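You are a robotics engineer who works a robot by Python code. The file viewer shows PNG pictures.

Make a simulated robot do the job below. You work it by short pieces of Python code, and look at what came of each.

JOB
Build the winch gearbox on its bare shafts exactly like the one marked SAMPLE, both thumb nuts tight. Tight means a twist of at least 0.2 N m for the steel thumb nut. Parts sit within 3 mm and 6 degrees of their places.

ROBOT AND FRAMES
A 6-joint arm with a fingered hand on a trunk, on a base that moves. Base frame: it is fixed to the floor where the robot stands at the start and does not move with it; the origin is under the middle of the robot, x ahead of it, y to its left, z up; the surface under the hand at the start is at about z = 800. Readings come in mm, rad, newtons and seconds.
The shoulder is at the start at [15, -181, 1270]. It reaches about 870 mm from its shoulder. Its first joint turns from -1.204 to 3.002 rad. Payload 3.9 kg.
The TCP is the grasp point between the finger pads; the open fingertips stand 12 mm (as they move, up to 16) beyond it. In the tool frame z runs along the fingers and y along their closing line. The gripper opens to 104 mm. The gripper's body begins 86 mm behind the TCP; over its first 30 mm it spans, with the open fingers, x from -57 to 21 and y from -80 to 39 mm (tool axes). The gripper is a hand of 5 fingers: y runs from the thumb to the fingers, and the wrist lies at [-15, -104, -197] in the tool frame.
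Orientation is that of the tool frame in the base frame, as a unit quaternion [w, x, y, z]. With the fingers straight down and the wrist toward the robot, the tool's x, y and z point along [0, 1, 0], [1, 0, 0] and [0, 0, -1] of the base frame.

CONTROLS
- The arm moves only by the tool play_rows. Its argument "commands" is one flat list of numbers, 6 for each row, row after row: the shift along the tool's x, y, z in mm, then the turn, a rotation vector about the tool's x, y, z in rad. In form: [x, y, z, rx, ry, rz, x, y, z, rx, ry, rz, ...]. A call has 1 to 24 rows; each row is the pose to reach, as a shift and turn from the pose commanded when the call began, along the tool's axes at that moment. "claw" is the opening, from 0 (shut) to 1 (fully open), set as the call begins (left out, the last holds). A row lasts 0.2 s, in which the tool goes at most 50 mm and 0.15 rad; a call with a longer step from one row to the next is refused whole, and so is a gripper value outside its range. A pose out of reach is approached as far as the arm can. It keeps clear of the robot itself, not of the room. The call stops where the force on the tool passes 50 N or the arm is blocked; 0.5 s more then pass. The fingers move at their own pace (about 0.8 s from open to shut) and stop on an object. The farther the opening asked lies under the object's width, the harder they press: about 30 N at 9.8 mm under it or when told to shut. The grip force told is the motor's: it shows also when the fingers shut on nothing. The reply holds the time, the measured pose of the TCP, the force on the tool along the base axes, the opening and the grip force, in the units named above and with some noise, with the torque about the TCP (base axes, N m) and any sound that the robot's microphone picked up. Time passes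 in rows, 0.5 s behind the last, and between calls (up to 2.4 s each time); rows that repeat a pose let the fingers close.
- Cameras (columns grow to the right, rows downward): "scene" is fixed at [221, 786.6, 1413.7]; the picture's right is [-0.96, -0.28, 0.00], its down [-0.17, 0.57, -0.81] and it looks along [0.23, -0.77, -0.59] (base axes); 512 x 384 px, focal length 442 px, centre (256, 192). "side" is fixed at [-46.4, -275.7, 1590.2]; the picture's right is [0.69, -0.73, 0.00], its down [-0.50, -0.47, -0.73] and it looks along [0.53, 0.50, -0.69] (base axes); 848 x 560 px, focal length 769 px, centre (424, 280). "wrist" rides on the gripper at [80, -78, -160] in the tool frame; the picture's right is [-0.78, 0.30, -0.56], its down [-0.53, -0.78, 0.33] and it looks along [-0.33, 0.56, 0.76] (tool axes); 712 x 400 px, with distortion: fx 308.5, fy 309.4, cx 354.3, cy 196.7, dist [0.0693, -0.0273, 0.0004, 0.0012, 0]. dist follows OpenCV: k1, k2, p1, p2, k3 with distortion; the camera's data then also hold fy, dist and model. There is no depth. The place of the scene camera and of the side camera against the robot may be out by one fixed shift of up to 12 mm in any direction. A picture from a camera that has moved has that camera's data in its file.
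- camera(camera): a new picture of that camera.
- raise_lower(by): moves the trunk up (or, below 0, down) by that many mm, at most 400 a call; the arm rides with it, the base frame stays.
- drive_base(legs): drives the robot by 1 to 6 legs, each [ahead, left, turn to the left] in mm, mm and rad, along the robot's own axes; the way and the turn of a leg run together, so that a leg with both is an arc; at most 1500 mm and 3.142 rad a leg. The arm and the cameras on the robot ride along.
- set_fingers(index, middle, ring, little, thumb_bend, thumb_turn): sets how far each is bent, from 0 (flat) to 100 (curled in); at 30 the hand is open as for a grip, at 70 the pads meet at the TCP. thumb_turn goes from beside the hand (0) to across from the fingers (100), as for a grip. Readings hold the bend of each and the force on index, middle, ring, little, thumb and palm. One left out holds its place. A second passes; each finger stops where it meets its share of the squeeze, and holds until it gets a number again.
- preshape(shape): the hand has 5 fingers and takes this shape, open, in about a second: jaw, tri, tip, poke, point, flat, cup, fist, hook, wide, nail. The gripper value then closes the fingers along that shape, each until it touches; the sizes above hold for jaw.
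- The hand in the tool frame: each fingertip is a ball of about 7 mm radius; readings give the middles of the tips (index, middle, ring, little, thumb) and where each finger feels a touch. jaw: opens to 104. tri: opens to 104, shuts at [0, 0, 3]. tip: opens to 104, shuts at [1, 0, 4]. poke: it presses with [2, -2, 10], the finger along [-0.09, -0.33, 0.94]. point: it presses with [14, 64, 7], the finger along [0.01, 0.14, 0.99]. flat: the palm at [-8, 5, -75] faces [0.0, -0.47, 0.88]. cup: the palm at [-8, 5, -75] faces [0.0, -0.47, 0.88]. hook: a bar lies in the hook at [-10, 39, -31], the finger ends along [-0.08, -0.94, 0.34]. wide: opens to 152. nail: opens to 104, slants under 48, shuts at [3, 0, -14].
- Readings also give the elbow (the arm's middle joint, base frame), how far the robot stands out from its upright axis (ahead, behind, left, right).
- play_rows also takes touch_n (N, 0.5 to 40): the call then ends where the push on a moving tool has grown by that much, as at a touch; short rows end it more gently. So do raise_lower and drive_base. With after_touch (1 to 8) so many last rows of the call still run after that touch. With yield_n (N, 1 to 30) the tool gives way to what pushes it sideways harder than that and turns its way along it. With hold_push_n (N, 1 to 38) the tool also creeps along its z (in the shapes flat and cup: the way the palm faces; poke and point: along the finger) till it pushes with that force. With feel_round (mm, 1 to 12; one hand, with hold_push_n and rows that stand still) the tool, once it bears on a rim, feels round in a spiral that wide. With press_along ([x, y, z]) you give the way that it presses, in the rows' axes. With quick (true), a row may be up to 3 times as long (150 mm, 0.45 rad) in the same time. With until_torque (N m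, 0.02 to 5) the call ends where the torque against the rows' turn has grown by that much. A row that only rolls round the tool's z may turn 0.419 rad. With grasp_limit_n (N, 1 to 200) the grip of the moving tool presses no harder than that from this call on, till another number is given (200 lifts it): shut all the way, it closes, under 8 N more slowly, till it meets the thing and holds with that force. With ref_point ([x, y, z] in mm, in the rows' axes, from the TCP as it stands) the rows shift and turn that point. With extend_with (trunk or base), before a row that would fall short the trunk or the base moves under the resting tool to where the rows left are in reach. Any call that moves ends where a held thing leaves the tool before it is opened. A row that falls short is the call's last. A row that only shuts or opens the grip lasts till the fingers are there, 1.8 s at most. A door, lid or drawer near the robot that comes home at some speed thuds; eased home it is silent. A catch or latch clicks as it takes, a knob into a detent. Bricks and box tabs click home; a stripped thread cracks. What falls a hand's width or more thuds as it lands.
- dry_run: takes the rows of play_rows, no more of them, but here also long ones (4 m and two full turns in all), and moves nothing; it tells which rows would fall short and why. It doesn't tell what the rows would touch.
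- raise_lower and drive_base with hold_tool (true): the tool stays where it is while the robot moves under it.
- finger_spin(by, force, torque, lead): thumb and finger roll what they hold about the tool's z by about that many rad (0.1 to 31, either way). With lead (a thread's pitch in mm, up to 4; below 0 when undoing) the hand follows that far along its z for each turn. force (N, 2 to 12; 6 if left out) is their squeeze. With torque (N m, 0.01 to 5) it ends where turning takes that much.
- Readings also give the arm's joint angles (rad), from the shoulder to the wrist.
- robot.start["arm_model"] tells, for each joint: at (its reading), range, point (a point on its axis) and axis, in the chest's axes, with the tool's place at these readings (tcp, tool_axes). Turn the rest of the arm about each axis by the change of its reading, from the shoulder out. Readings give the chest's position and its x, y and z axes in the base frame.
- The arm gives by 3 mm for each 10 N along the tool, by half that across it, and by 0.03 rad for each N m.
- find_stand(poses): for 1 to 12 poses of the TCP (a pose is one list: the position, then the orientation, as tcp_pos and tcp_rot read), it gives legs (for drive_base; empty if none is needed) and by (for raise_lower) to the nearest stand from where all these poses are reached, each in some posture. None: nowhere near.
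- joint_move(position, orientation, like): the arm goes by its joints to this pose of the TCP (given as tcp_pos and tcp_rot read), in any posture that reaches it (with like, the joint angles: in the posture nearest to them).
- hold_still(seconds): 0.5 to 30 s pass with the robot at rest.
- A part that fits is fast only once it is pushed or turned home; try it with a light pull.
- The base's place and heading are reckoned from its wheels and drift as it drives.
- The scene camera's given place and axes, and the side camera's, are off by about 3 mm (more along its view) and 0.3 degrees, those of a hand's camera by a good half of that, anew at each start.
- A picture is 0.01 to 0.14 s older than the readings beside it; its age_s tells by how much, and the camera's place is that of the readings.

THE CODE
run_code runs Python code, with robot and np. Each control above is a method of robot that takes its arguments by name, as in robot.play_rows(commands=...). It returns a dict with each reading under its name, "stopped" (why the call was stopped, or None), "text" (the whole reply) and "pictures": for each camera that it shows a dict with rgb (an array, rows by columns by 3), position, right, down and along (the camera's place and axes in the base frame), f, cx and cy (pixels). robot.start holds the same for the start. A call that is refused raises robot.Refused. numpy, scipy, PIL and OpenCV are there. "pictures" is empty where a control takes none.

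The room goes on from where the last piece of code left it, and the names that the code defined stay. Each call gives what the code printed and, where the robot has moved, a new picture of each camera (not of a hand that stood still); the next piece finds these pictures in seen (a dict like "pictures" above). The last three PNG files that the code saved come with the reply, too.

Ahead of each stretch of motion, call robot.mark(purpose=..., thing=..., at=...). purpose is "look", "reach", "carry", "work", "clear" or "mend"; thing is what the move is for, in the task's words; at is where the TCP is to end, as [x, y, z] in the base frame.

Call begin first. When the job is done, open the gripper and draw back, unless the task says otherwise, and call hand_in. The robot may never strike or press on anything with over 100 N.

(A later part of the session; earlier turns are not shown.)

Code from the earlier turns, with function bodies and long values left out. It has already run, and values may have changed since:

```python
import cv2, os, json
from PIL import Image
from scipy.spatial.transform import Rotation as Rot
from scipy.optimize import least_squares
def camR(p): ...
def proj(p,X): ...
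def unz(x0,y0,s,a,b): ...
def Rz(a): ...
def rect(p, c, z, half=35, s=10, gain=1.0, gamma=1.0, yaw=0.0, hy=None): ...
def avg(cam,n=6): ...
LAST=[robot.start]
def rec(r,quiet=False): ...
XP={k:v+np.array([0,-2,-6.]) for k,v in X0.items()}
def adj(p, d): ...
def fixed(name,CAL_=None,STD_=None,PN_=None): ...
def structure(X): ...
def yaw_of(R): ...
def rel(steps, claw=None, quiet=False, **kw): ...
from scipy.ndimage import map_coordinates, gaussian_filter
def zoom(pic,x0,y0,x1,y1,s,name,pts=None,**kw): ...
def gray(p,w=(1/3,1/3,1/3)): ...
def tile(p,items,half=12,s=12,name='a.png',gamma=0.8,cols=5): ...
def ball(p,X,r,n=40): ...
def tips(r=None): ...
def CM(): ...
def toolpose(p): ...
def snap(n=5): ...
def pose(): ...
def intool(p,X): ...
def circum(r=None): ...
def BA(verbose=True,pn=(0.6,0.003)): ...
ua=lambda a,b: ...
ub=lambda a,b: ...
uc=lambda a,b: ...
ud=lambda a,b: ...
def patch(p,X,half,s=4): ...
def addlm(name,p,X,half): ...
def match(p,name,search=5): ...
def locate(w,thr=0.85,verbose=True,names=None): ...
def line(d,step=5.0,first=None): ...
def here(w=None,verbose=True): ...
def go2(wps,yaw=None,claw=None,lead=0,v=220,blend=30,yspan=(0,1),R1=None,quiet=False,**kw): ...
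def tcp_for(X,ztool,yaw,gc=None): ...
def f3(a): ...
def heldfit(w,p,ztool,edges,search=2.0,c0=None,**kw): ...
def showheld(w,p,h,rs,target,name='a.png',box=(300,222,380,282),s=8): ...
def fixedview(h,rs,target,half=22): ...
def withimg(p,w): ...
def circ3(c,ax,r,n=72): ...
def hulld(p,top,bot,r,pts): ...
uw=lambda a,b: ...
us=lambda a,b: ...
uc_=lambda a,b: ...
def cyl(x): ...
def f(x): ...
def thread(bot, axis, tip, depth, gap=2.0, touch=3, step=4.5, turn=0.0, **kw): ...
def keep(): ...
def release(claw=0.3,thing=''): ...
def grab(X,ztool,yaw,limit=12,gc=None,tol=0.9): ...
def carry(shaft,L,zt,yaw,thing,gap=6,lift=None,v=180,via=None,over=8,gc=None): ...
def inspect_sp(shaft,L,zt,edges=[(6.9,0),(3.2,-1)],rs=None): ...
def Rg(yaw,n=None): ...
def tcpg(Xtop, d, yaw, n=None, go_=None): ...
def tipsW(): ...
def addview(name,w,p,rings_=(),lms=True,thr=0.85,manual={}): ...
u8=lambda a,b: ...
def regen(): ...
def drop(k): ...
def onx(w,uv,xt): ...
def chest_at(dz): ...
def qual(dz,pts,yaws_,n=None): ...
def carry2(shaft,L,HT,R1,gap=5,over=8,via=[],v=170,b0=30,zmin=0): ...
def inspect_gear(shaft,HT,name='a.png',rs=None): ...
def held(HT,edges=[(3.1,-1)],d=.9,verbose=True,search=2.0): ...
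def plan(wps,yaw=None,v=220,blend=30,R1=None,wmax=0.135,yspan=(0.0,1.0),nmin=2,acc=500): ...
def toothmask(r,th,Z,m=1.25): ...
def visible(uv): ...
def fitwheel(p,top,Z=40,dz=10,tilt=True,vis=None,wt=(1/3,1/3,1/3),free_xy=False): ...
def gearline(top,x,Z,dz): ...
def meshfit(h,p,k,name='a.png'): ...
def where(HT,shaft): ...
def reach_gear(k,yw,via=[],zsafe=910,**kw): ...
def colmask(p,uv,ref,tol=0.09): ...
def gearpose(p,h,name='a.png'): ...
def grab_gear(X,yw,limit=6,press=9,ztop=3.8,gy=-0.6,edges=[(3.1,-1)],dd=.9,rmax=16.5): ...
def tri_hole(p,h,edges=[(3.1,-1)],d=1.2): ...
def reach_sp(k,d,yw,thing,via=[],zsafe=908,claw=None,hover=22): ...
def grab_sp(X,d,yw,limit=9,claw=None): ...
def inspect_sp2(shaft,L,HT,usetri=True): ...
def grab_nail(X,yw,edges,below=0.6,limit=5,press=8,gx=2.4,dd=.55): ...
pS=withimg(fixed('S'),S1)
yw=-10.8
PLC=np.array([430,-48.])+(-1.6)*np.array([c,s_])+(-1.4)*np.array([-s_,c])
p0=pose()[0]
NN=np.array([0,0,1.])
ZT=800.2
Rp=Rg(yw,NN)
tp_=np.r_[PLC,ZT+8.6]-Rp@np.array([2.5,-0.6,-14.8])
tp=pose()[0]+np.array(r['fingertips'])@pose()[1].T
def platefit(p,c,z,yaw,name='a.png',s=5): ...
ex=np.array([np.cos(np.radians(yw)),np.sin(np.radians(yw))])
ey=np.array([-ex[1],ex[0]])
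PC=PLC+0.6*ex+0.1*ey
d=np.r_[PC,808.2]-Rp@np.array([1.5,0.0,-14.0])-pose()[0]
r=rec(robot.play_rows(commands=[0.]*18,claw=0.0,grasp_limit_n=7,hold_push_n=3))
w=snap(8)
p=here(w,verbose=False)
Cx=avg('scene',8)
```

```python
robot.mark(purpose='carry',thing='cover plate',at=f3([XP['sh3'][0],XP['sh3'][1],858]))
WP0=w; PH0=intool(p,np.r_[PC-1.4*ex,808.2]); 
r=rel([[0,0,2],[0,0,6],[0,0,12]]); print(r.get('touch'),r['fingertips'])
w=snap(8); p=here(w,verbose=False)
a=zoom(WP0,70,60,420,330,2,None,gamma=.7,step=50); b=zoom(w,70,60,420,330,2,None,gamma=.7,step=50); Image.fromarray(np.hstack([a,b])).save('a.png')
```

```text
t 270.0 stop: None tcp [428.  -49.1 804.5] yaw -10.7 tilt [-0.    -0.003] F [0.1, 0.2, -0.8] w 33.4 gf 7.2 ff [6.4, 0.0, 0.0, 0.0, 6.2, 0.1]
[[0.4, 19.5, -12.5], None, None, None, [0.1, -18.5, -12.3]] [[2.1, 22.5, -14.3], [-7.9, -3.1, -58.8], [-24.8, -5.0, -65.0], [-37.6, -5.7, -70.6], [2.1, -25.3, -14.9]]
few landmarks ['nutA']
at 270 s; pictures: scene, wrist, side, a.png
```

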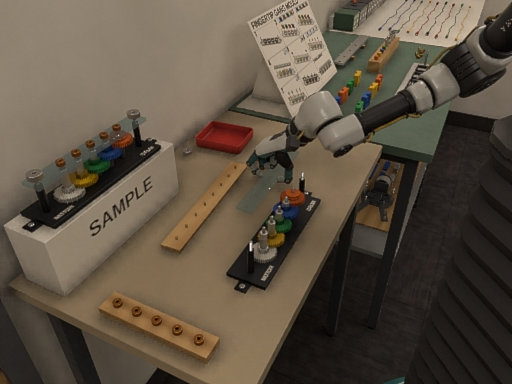

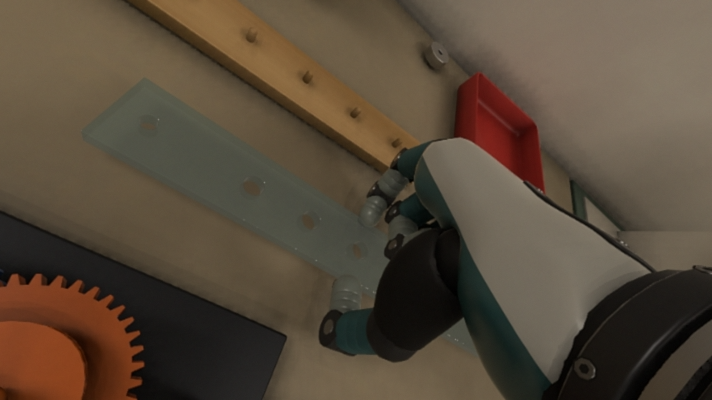

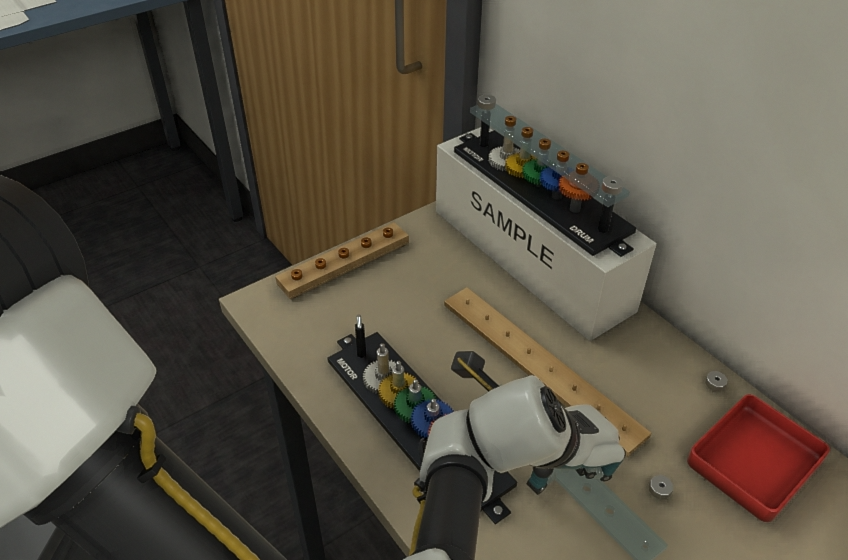

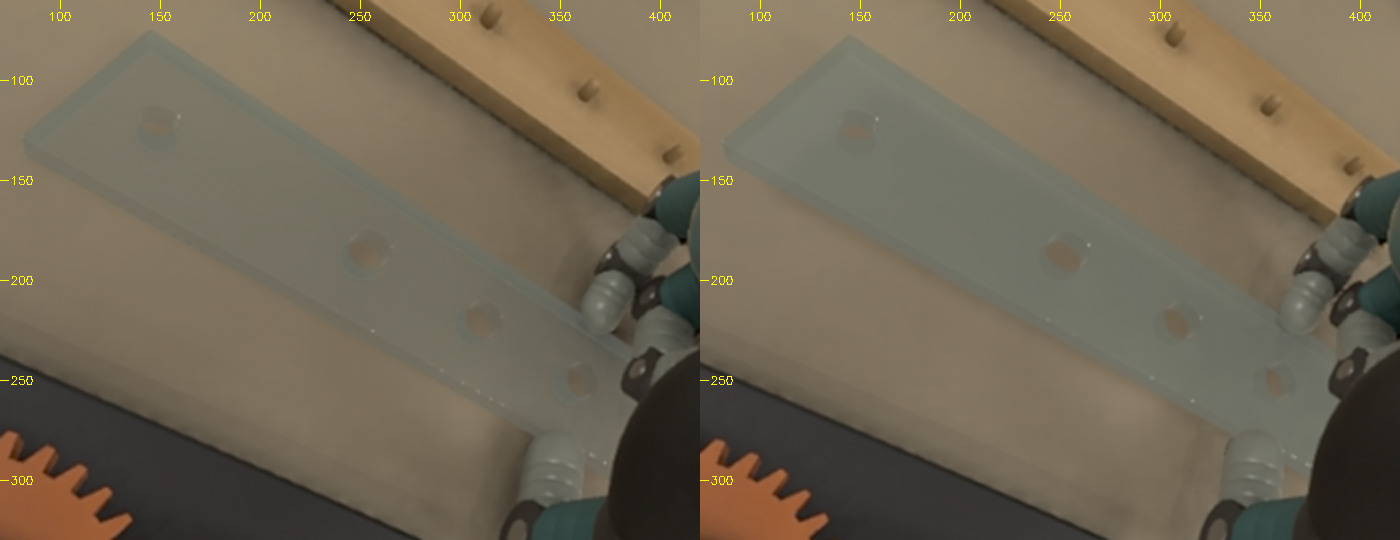

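```python
WP1=w
row=XP['postM']-XP['postD']; yr=np.degrees(np.arctan2(row[1],row[0]))-90; mid=(XP['postM']+XP['postD'])/2; print(yr,mid,np.linalg.norm(row))
R1=Rg(yr,NN); t=mid+[0,0,8+5]-R1@np.array([-0.6,-0.6,-12.0]); a0=pose()[0]
r=go2([[a0[0]+3,a0[1]+10,845],[425,100,t[2]+6],t+[0,0,4],t],R1=R1,v=130,blend=[25,35,3],grasp_limit_n=10); print(r.get('touch'),r['fingertips'])
w=snap(10); p=here(w); WP2=w
a=zoom(WP1,70,60,420,330,2,None,gamma=.7,step=50); b=zoom(w,70,60,420,330,2,None,gamma=.7,step=50); Image.fromarray(np.hstack([a,b])).save('a.png')
```

```text
-10.506563477179185 [364.15173403 129.35734311 883.66665278] 245.53208643082675
t 273.3 stop: None tcp [367.  132.1 883. ] yaw -10.7 tilt [-0.002 -0.004] F [-0.1, 0.5, -1.3] w 31.9 gf 9.9 ff [8.9, 0.1, 0.0, 0.1, 8.9, 0.0]
[[-0.5, 17.1, -11.4], None, None, None, [1.5, -19.4, -10.7]] [[2.1, 22.5, -14.3], [-7.9, -3.1, -58.8], [-24.8, -5.0, -65.0], [-37.6, -5.7, -70.6], [2.1, -25.3, -14.9]]
locate 11 rms 0.35 [('DR', np.float64(0.7)), ('postM', np.float64(0.6))] [-0.5 -0.6 -0.5  0.2  2.1 -1.7]
at 273 s; pictures: scene, wrist, side, a.png
```

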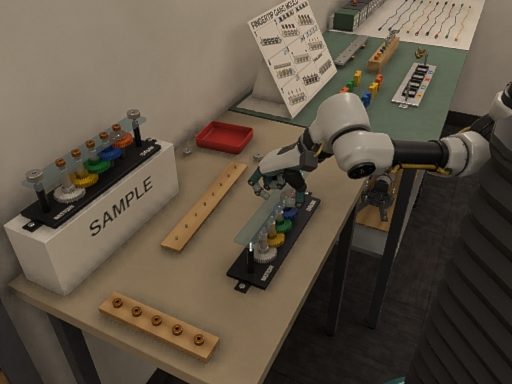

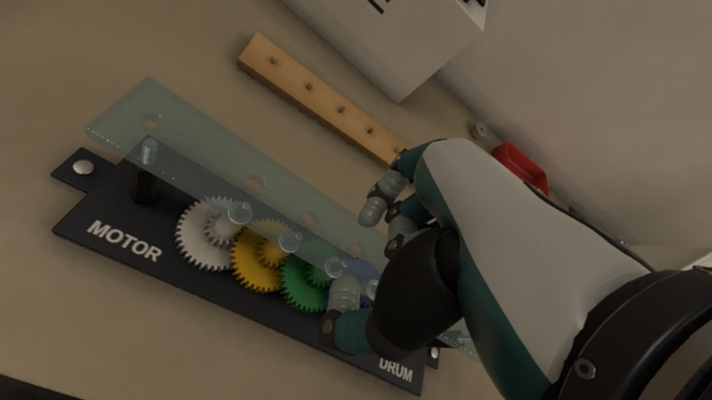

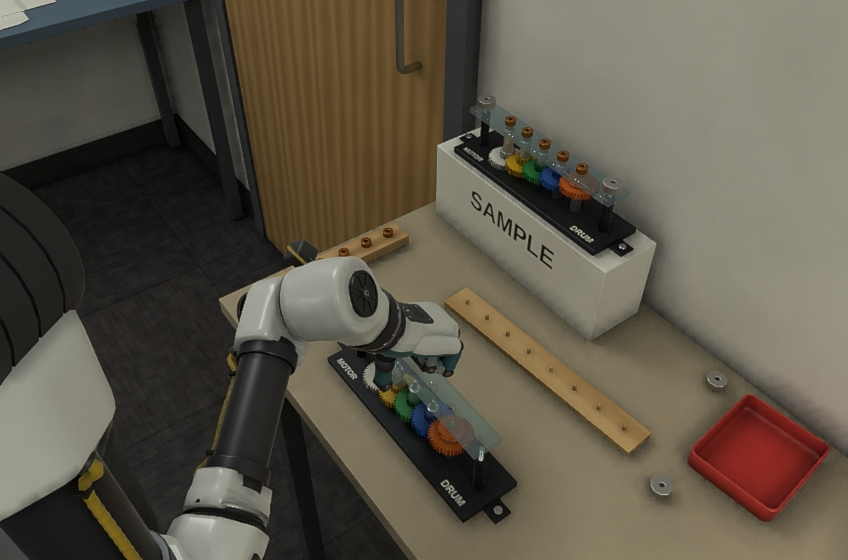

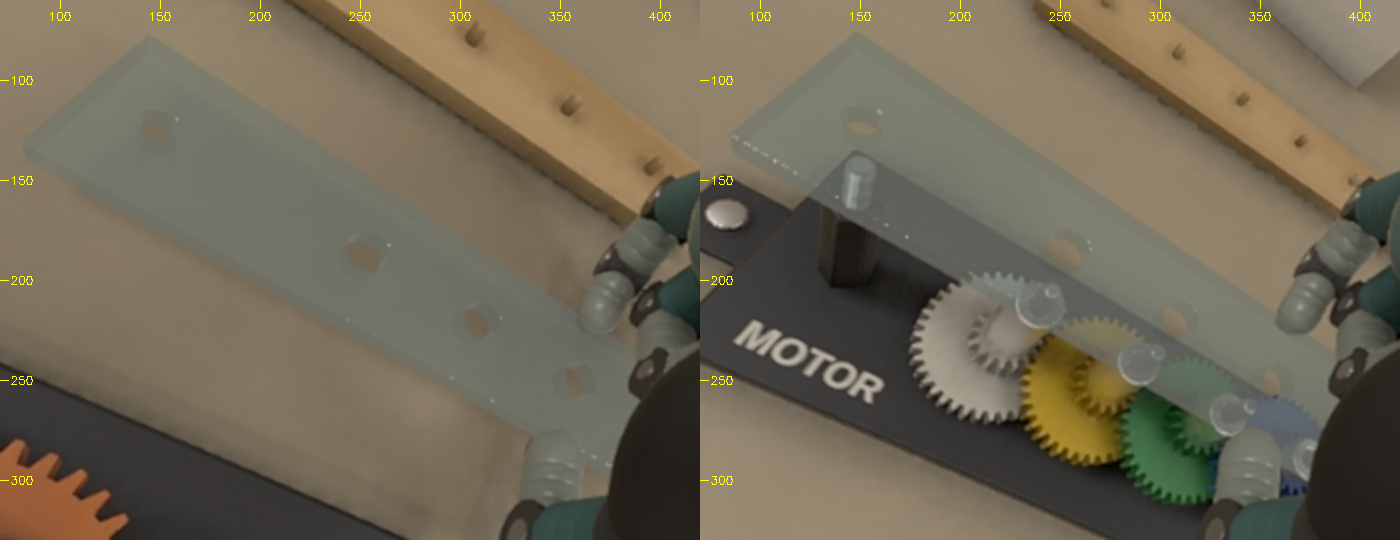

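```python
def tint(p):
    f=p['f32']; return 255*((f[...,1]+f[...,2])/2-f[...,0])/(f.sum(2)/3+8)
def plate_pts(x):
    R=Rz(np.radians(yr)+x[5])@Rot.from_rotvec([x[3],x[4],0]).as_matrix(); return (lambda L:np.asarray(L,float)@R.T+x[:3]),R
def plate_lines(q,x):
    T,_=plate_pts(x); L=[]
    for z in (0,-8): L.append(proj(q,T(np.concatenate([np.linspace(a,b,12) for a,b in zip([(19,136.5,z),(-19,136.5,z),(-19,-136.5,z),(19,-136.5,z)],[(-19,136.5,z),(-19,-136.5,z),(19,-136.5,z),(19,136.5,z)])]))))
    t=np.linspace(0,2*np.pi,30)
    for u,r_ in [(-122.6,3.7),(-70,5.3),(-35,5.3),(0,5.3),(35,5.3),(70,5.3),(122.6,3.7)]:
        L.append(proj(q,T(np.c_[r_*np.cos(t),u+r_*np.sin(t),0*t])))
    return L
def over(q,x,box,s,gamma=.7,wt=.35,pts=None):
    return cv2.addWeighted(zoom(q,*box,s,None,gamma=gamma,lines=plate_lines(q,x),pts=pts),wt,zoom(q,*box,s,None,gamma=gamma),1-wt,0)
pS=withimg(fixed('S'),avg('side',12)); pC=withimg(fixed('C'),avg('scene',12))
a,R=pose(); x0=np.r_[a+R@np.array([-0.6,-0.6,-12.0]),0,0,0]; print(x0)
Image.fromarray(np.hstack([zoom(p,75,65,185,165,8,None,gamma=.8),zoom(pS,450,405,520,485,10,None,gamma=.8)])).save('a.png')
Image.fromarray(np.hstack([over(p,x0,(75,65,400,290),3),over(pC,x0,(225,175,315,250),9)])).save('b.png')
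```

```text
[367.13075029 131.95926879 895.02087784   0.           0.
   0.        ]
at 273 s; pictures: a.png, b.png
```

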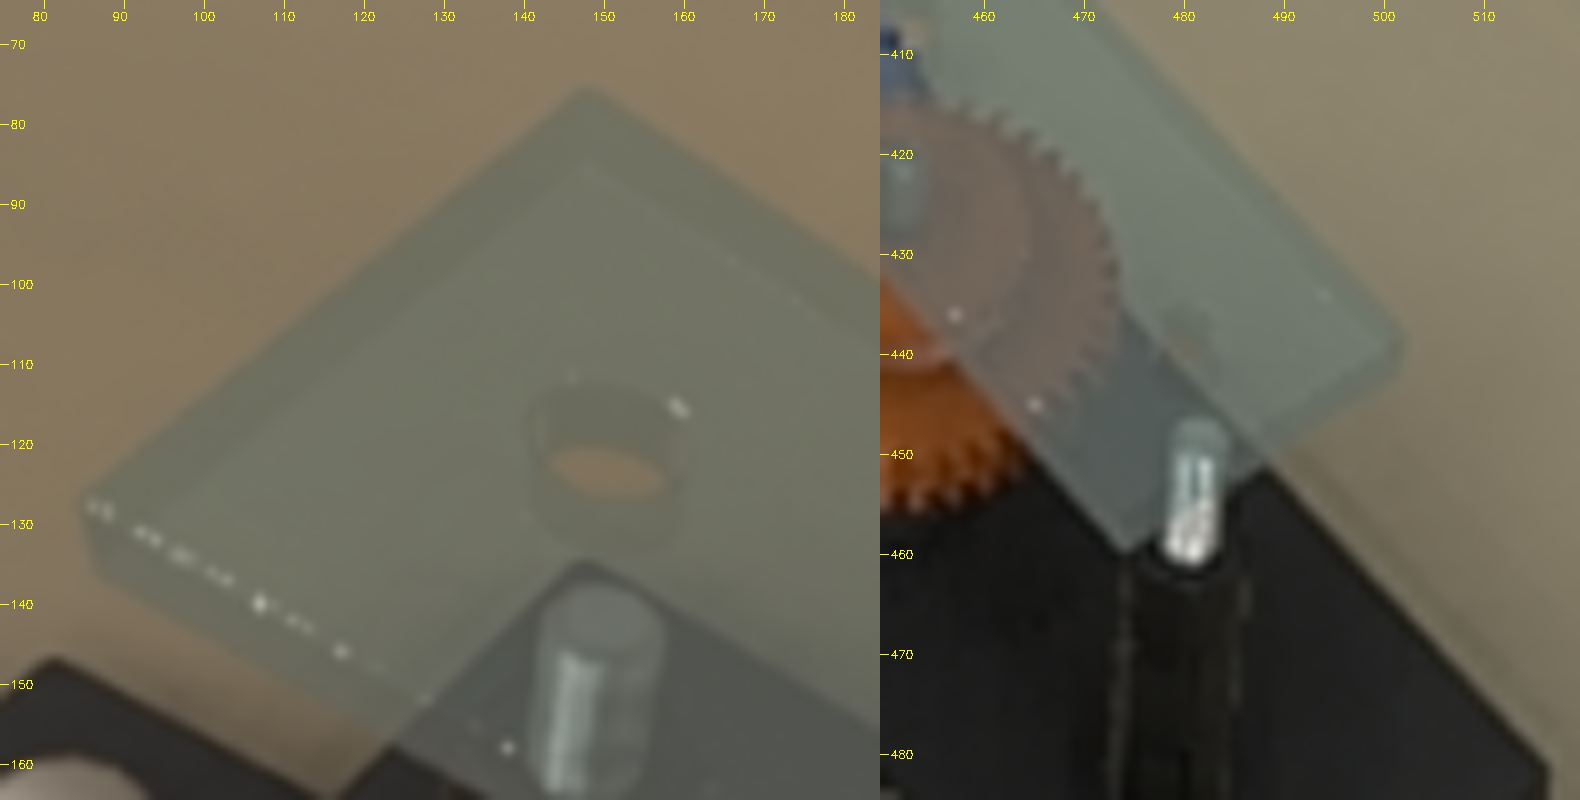

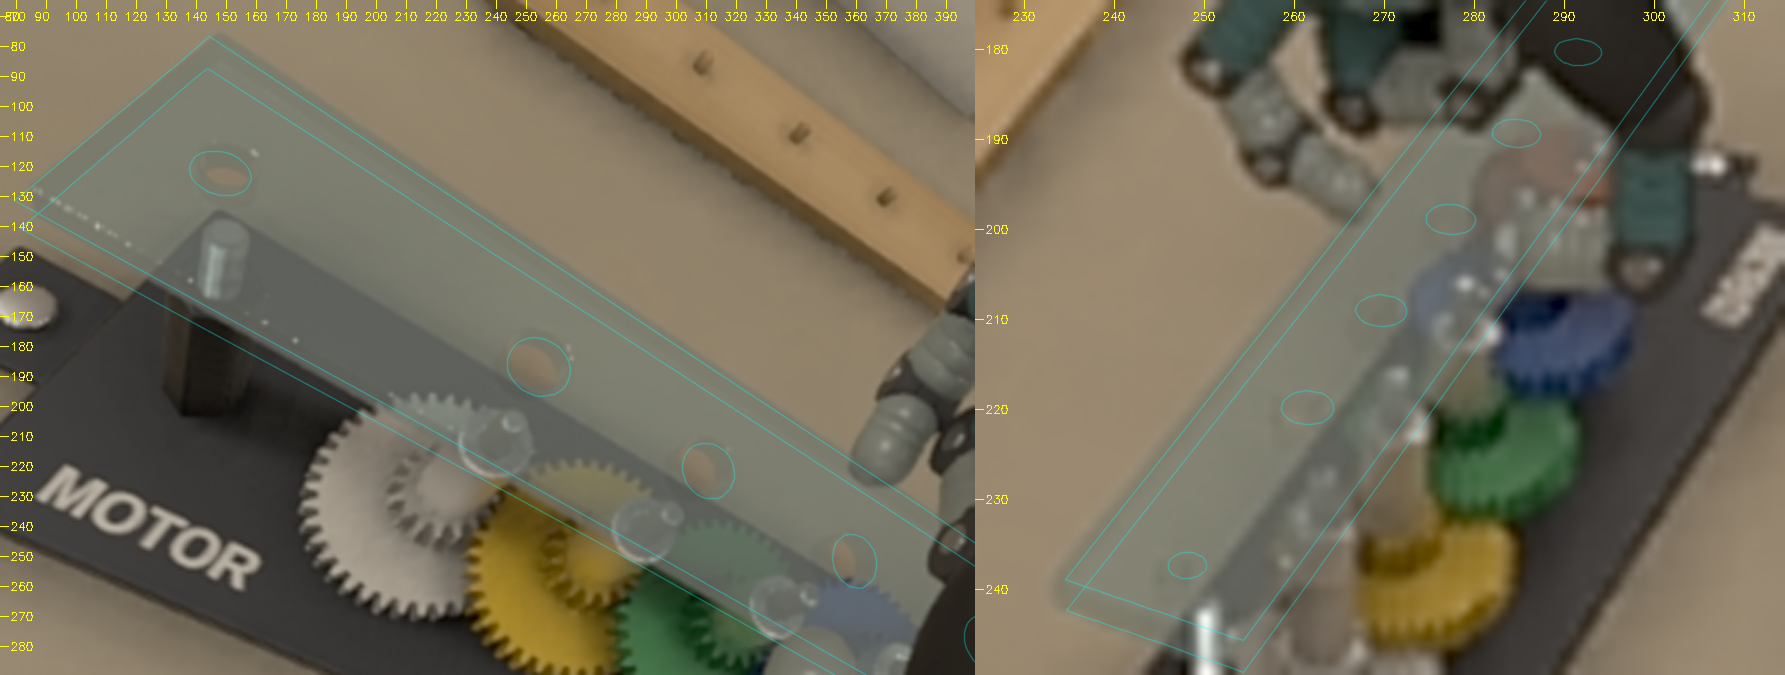

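```python
uw=lambda a,b:unz(75,65,8,a,b); us=lambda a,b:unz(450,405,10,a-880,b)
PTS=[(p,(19,136.5,0),uw(588,84)),(p,(-19,136.5,0),uw(76,497)),(p,(-19,136.5,-8),uw(97,577)),(p,(19,136.5,-8),uw(590,163)),(p,(0,122.6,0),uw(606,438)),(p,(0,122.6,-8),uw(608,498)),
     (pS,(19,-136.5,0),us(1406,334)),(pS,(19,-136.5,-8),us(1401,377)),(pS,(-19,-136.5,-8),us(1126,554))]
def f(x):
    T,_=plate_pts(x); return np.concatenate([proj(q,T([L]))[0]-uv for q,L,uv in PTS])
so=least_squares(f,x0,x_scale=[1,1,1,.01,.01,.01]); x1=so.x; print(np.round(x1,3),np.round(so.fun,1))
def silh(q,x):
    T,_=plate_pts(x); Cn=np.array([(a,b,c) for a in(-19,19) for b in(-136.5,136.5) for c in(0,-8)],float); Xc=T(Cn); c=(Xc-q['position'])@camR(q).T; hv=cv2.convexHull((c[:,:2]/c[:,2:]).astype(np.float32)*1000,returnPoints=False).ravel(); o=[];dr=[]
    for i,j in zip(hv,np.roll(hv,-1)):
        n=max(2,int(np.linalg.norm(Cn[i]-Cn[j])/2))
        for t_ in (np.arange(n)+.5)/n: o.append(Cn[i]+(Cn[j]-Cn[i])*t_); dr.append((Cn[j]-Cn[i])/np.linalg.norm(Cn[j]-Cn[i]))
    return np.array(o),np.array(dr)
def edgefit(x,cams,it=3):
    for k in range(it):
        T,_=plate_pts(x); E=[]
        for q in cams:
            g=gaussian_filter(tint(q),0.6); L,D=silh(q,x); uv=proj(q,T(L)); tg=proj(q,T(L+D))-uv; nr=np.c_[tg[:,1],-tg[:,0]]; nr/=np.linalg.norm(nr,axis=1,keepdims=True)
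            ctr=uv.mean(0); sg=np.sign(((uv-ctr)*nr).sum(1)); sg=np.sign(np.median(sg)); nr*=sg
            ss=np.arange(-3.5,3.51,.25); S_=uv[:,None]+ss[None,:,None]*nr[:,None]; I=map_coordinates(g,[S_[...,1],S_[...,0]],order=1,mode='nearest'); Y=map_coordinates(gray(q),[S_[...,1],S_[...,0]],order=1,mode='nearest')
            dI=-np.gradient(I,axis=1); tot=I[:,:4].mean(1)-I[:,-4:].mean(1); wv=np.clip(dI-0.3*dI.max(1,keepdims=True),0,None); off=(wv*ss).sum(1)/np.maximum(wv.sum(1),1e-6)
            ok=(tot>18)&(tot<75)&(np.abs(off)<2.2)&(Y.std(1)/Y.mean(1)<0.16)&(uv[:,0]>4)&(uv[:,1]>4)&(uv[:,1]<g.shape[0]-4)
            E.append((q,L[ok],nr[ok],uv[ok]+off[ok,None]*nr[ok]))
        def f2(y):
            T,_=plate_pts(y); return np.r_[np.concatenate([((proj(q,T(L))-U)*N).sum(1)/0.4 for q,L,N,U in E]),(y-x)[3]/0.1,(y-x)[4]/0.05]
        so=least_squares(f2,x,x_scale=[1,1,1,.01,.01,.01],loss='soft_l1'); x=so.x
    print([len(e[1]) for e in E],'rms %.2f'%(0.4*np.sqrt((so.fun**2).mean()))); return x,E
def holes(x):
    T,R=plate_pts(x); print('M hole foot - post',np.round(T([(0,122.7,-8)])[0]-XP['postM'],2),'D',np.round(T([(0,-122.7,-8)])[0]-XP['postD'],2),'angles',np.round(x[3:],4))
holes(x1); x2,E=edgefit(x1,[p,pS,pC]); holes(x2)
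Image.fromarray(np.hstack([over(p,x2,(75,65,400,290),3,pts=E[0][3]),over(pS,x2,(400,350,520,485),5,pts=E[1][3])])).save('b.png')
```

```text
[ 3.68221e+02  1.33133e+02  8.94629e+02 -2.50000e-02 -3.10000e-02
 -2.50000e-02] [ 0.2 -0.2  0.1  0.3  0.1 -0.4 -0.3  0.   0.2 -0.4 -0.4  0.7  0.1 -0.2
  0.3 -0.1 -0.4  0.2]
M hole foot - post [ 7.25  2.83 -0.08] D [1.29 4.23 6.02] angles [-0.025  -0.0309 -0.0245]
[129, 63, 130] rms 0.45
M hole foot - post [4.95 1.88 3.34] D [-0.89  3.27 10.03] angles [-0.0274  0.0575 -0.0253]
at 273 s; pictures: b.png
```

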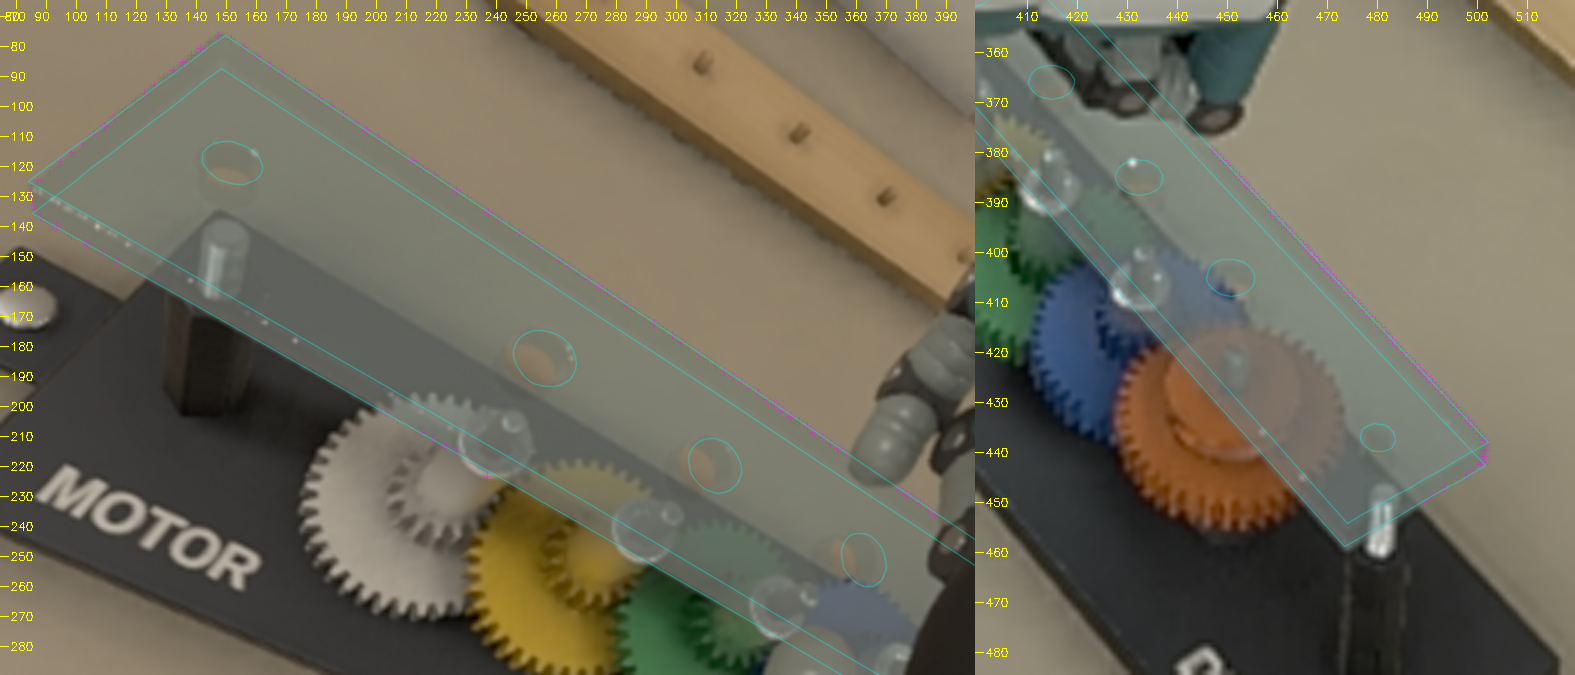

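```python
def tz(q,box,s,lo,hi,step=10):
    t=tint(q); im=np.clip((t-lo)/(hi-lo),0,1)*255; return zoom(np.dstack([im]*3),*box,s,None,step=step)
def lz(q,box,s,lo,hi,step=10):
    return zoom(np.clip((q['f32']-lo)/(hi-lo),0,1)*255,*box,s,None,step=step)
Image.fromarray(lz(p,(235,165,385,270),9,70,150)).save('a.png')
Image.fromarray(np.hstack([lz(pC,(226,205,276,255),14,50,170,5),tz(pC,(226,205,276,255),14,-65,15,5)])).save('b.png')
Image.fromarray(lz(pS,(405,360,510,465),9,60,150)).save('c.png')
```

```text
at 273 s; pictures: a.png, b.png, c.png
```

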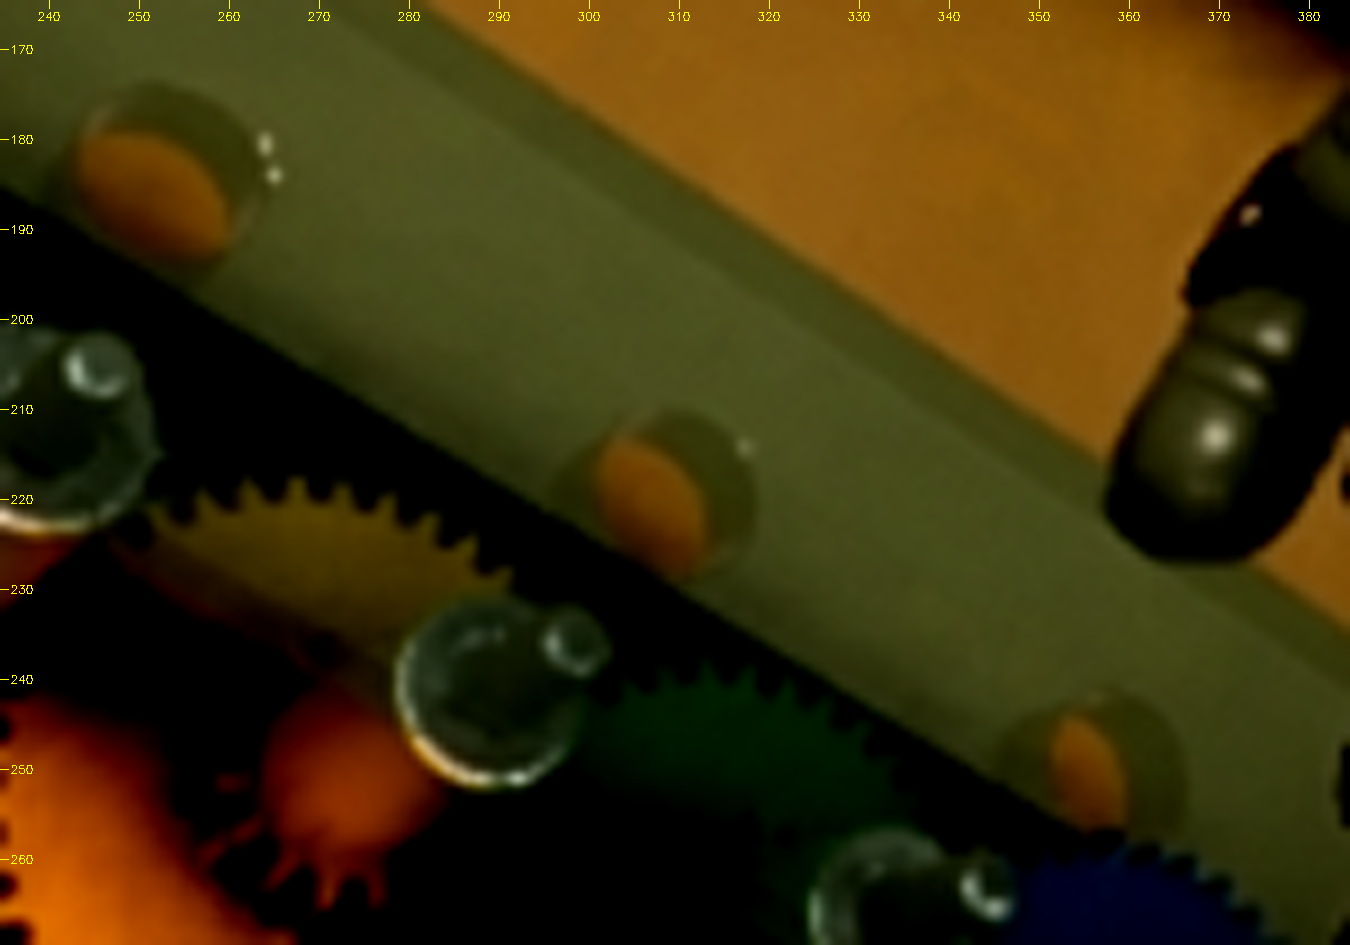

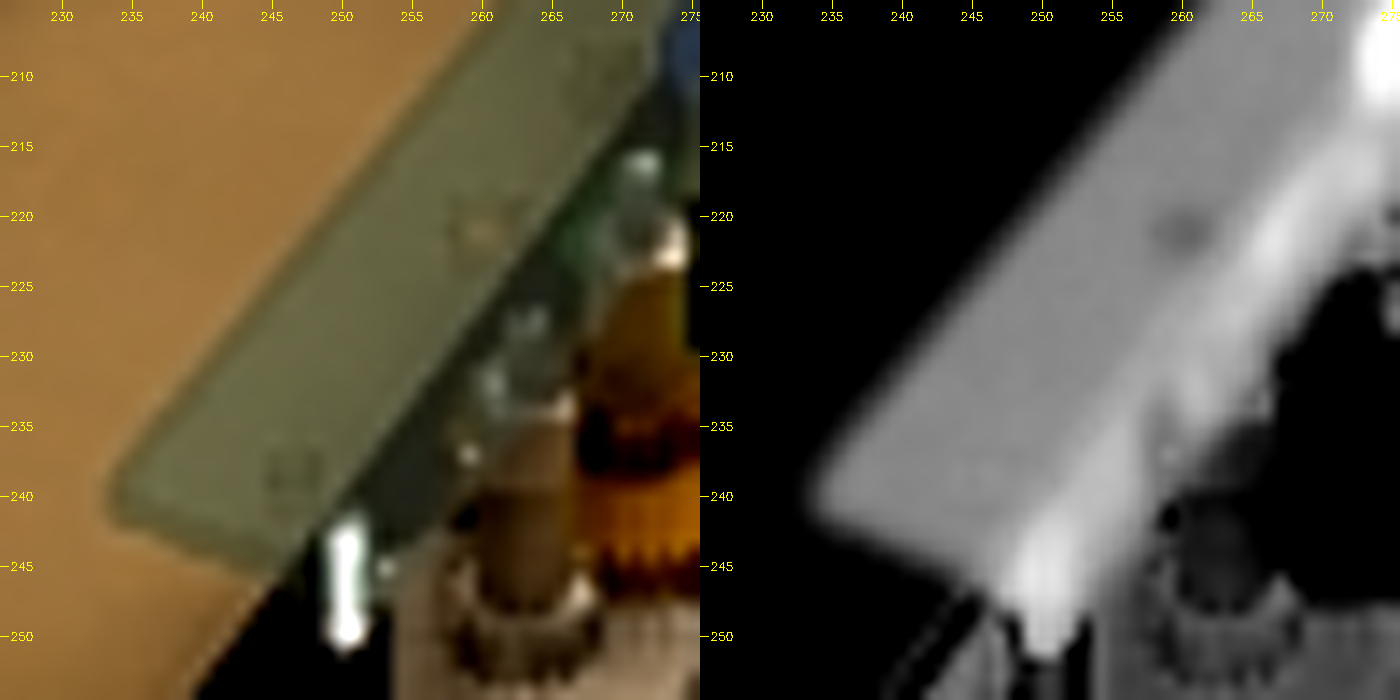

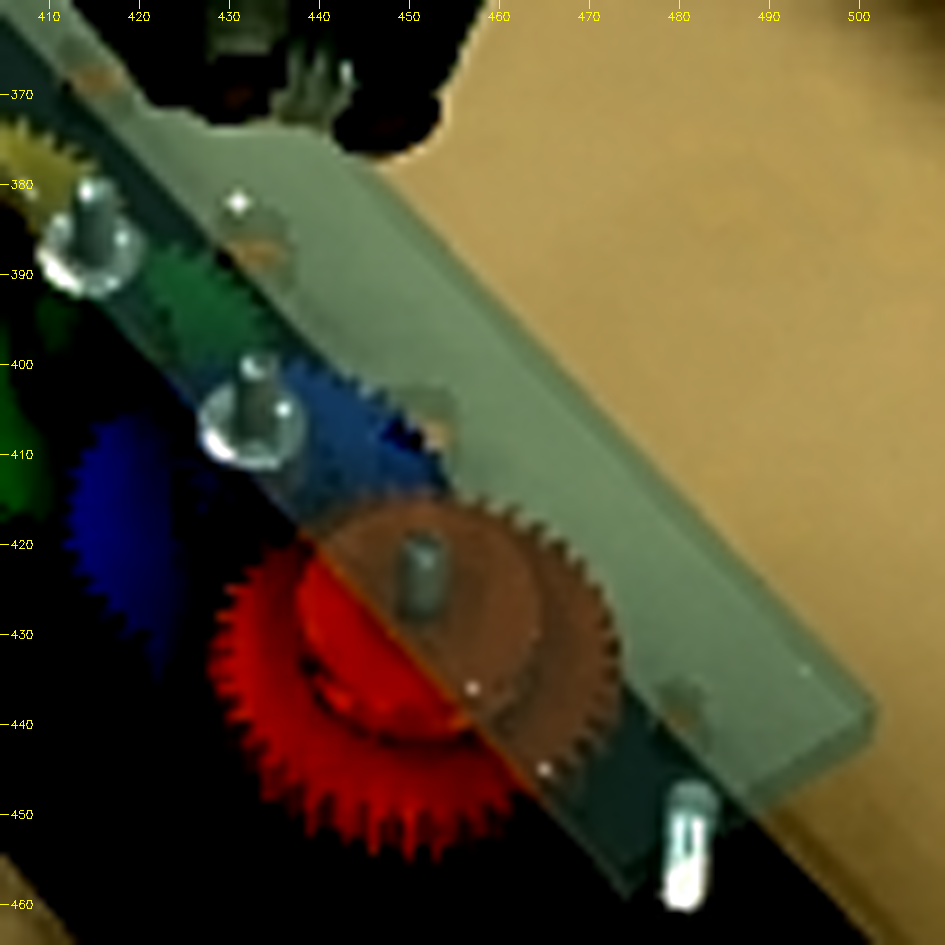

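```python
import inspect
from scipy.optimize import least_squares
EX=[(p,(0,70,-4),(251.7,186.5)),(p,(0,35,-4),(306.9,220.8)),(p,(0,0,-4),(355.5,250.2)),
    (pC,(0,122.6,-4),(246.5,238.3)),(pC,(0,70,-4),(260.1,221.0)),(pC,(19,136.5,0),(233,238.7)),
    (pS,(0,0,-4),(414.9,368.4)),(pS,(0,-35,-4),(432.8,387.5)),(pS,(0,-70,-4),(451.3,407.6)),(pS,(0,-122.6,-4),(480.2,439.0))]
ALL=list(PTS)+[(c,X,np.array(uv)) for c,X,uv in EX]
def res(x,P):
    T,R=plate_pts(x); return np.concatenate([proj(c,T([X]))[0]-uv for c,X,uv in P])
s=least_squares(res,x1,args=(ALL,),loss='soft_l1',f_scale=0.7); x3=s.x; print(np.round(x3,4)); holes(x3)
for (c,X,uv),r_ in zip(ALL,res(x3,ALL).reshape(-1,2)): print(int(c['position'][2]),X,np.round(r_,2))
Image.fromarray(over(p,x3,(60,40,420,300),4)).save('a.png')
Image.fromarray(over(pS,x3,(330,270,530,480),6)).save('b.png')
Image.fromarray(over(pC,x3,(220,140,340,260),9)).save('c.png')
print(LAST[0]['text'])
```

```text
[ 3.677770e+02  1.327810e+02  8.958146e+02 -2.470000e-02 -2.370000e-02
 -2.280000e-02]
M hole foot - post [6.53 2.54 1.14] D [1.01 3.84 7.16] angles [-0.0247 -0.0237 -0.0228]
1042 (19, 136.5, 0) [ 0.3  -0.37]
1042 (-19, 136.5, 0) [-0.19  0.35]
1042 (-19, 136.5, -8) [-0.26 -0.26]
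1042 (19, 136.5, -8) [-0.23  0.02]
1042 (0, 122.6, 0) [ 0.49 -0.4 ]
1042 (0, 122.6, -8) [-0.2   0.86]
1583 (19, -136.5, 0) [ 0.28 -0.4 ]
1583 (19, -136.5, -8) [ 0.5  -0.29]
1583 (-19, -136.5, -8) [-0.2  -0.08]
1042 (0, 70, -4) [ 0.27 -0.38]
1042 (0, 35, -4) [ 0.33 -0.22]
1042 (0, 0, -4) [0.15 0.81]
1408 (0, 122.6, -4) [-0.31  1.39]
1408 (0, 70, -4) [0.06 0.78]
1408 (19, 136.5, 0) [-0.38  0.62]
1583 (0, 0, -4) [0.28 0.32]
1583 (0, -35, -4) [-0.21  0.26]
1583 (0, -70, -4) [-0.42  0.16]
1583 (0, -122.6, -4) [-0.05  0.76]
clock: 273.3
tcp_pos: [367.0, 132.1, 883.0]
tcp_rot: [0.001, 0.77, 0.638, -0.002]
force: [-0.1, 0.5, -1.3]
wrist_torque: [-0.01, 0.02, 0.03]
width: 31.9
gripper_force: 9.9
shape: nail
bend: [70.0, 100.0, 100.0, 100.0, 49.0, 100.0]
finger forces: [8.9, 0.1, 0.0, 0.1, 8.9, 0.0]
fingertips: [[2.1, 22.5, -14.3], [-7.9, -3.1, -58.8], [-24.8, -5.0, -65.0], [-37.6, -5.7, -70.6], [2.1, -25.3, -14.9]]
touch: [[-0.5, 17.1, -11.4], -, -, -, [1.5, -19.4, -10.7]]
joint angles: [-0.154, 0.143, 0.0, 1.972, -0.323, -1.363, 0.805]
elbow: [-12.2, 16.7, 1007.9]
joints allow a turn about the tool's z of: [1.222, -2.618]
trunk travel left (down, up): [-441.0, 17.0]
robot x, y, heading: [-126.6, 209.9, 0.571]
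stands out: [425.0, 308.0, 289.0, 396.0]
chest position: [-149.8, 193.9, 1337.8]
chest axes: [[0.8419, 0.5397, -0.001], [-0.5397, 0.8419, 0.0024], [0.0021, -0.0015, 1.0]]
at 273 s; pictures: a.png, b.png, c.png
```

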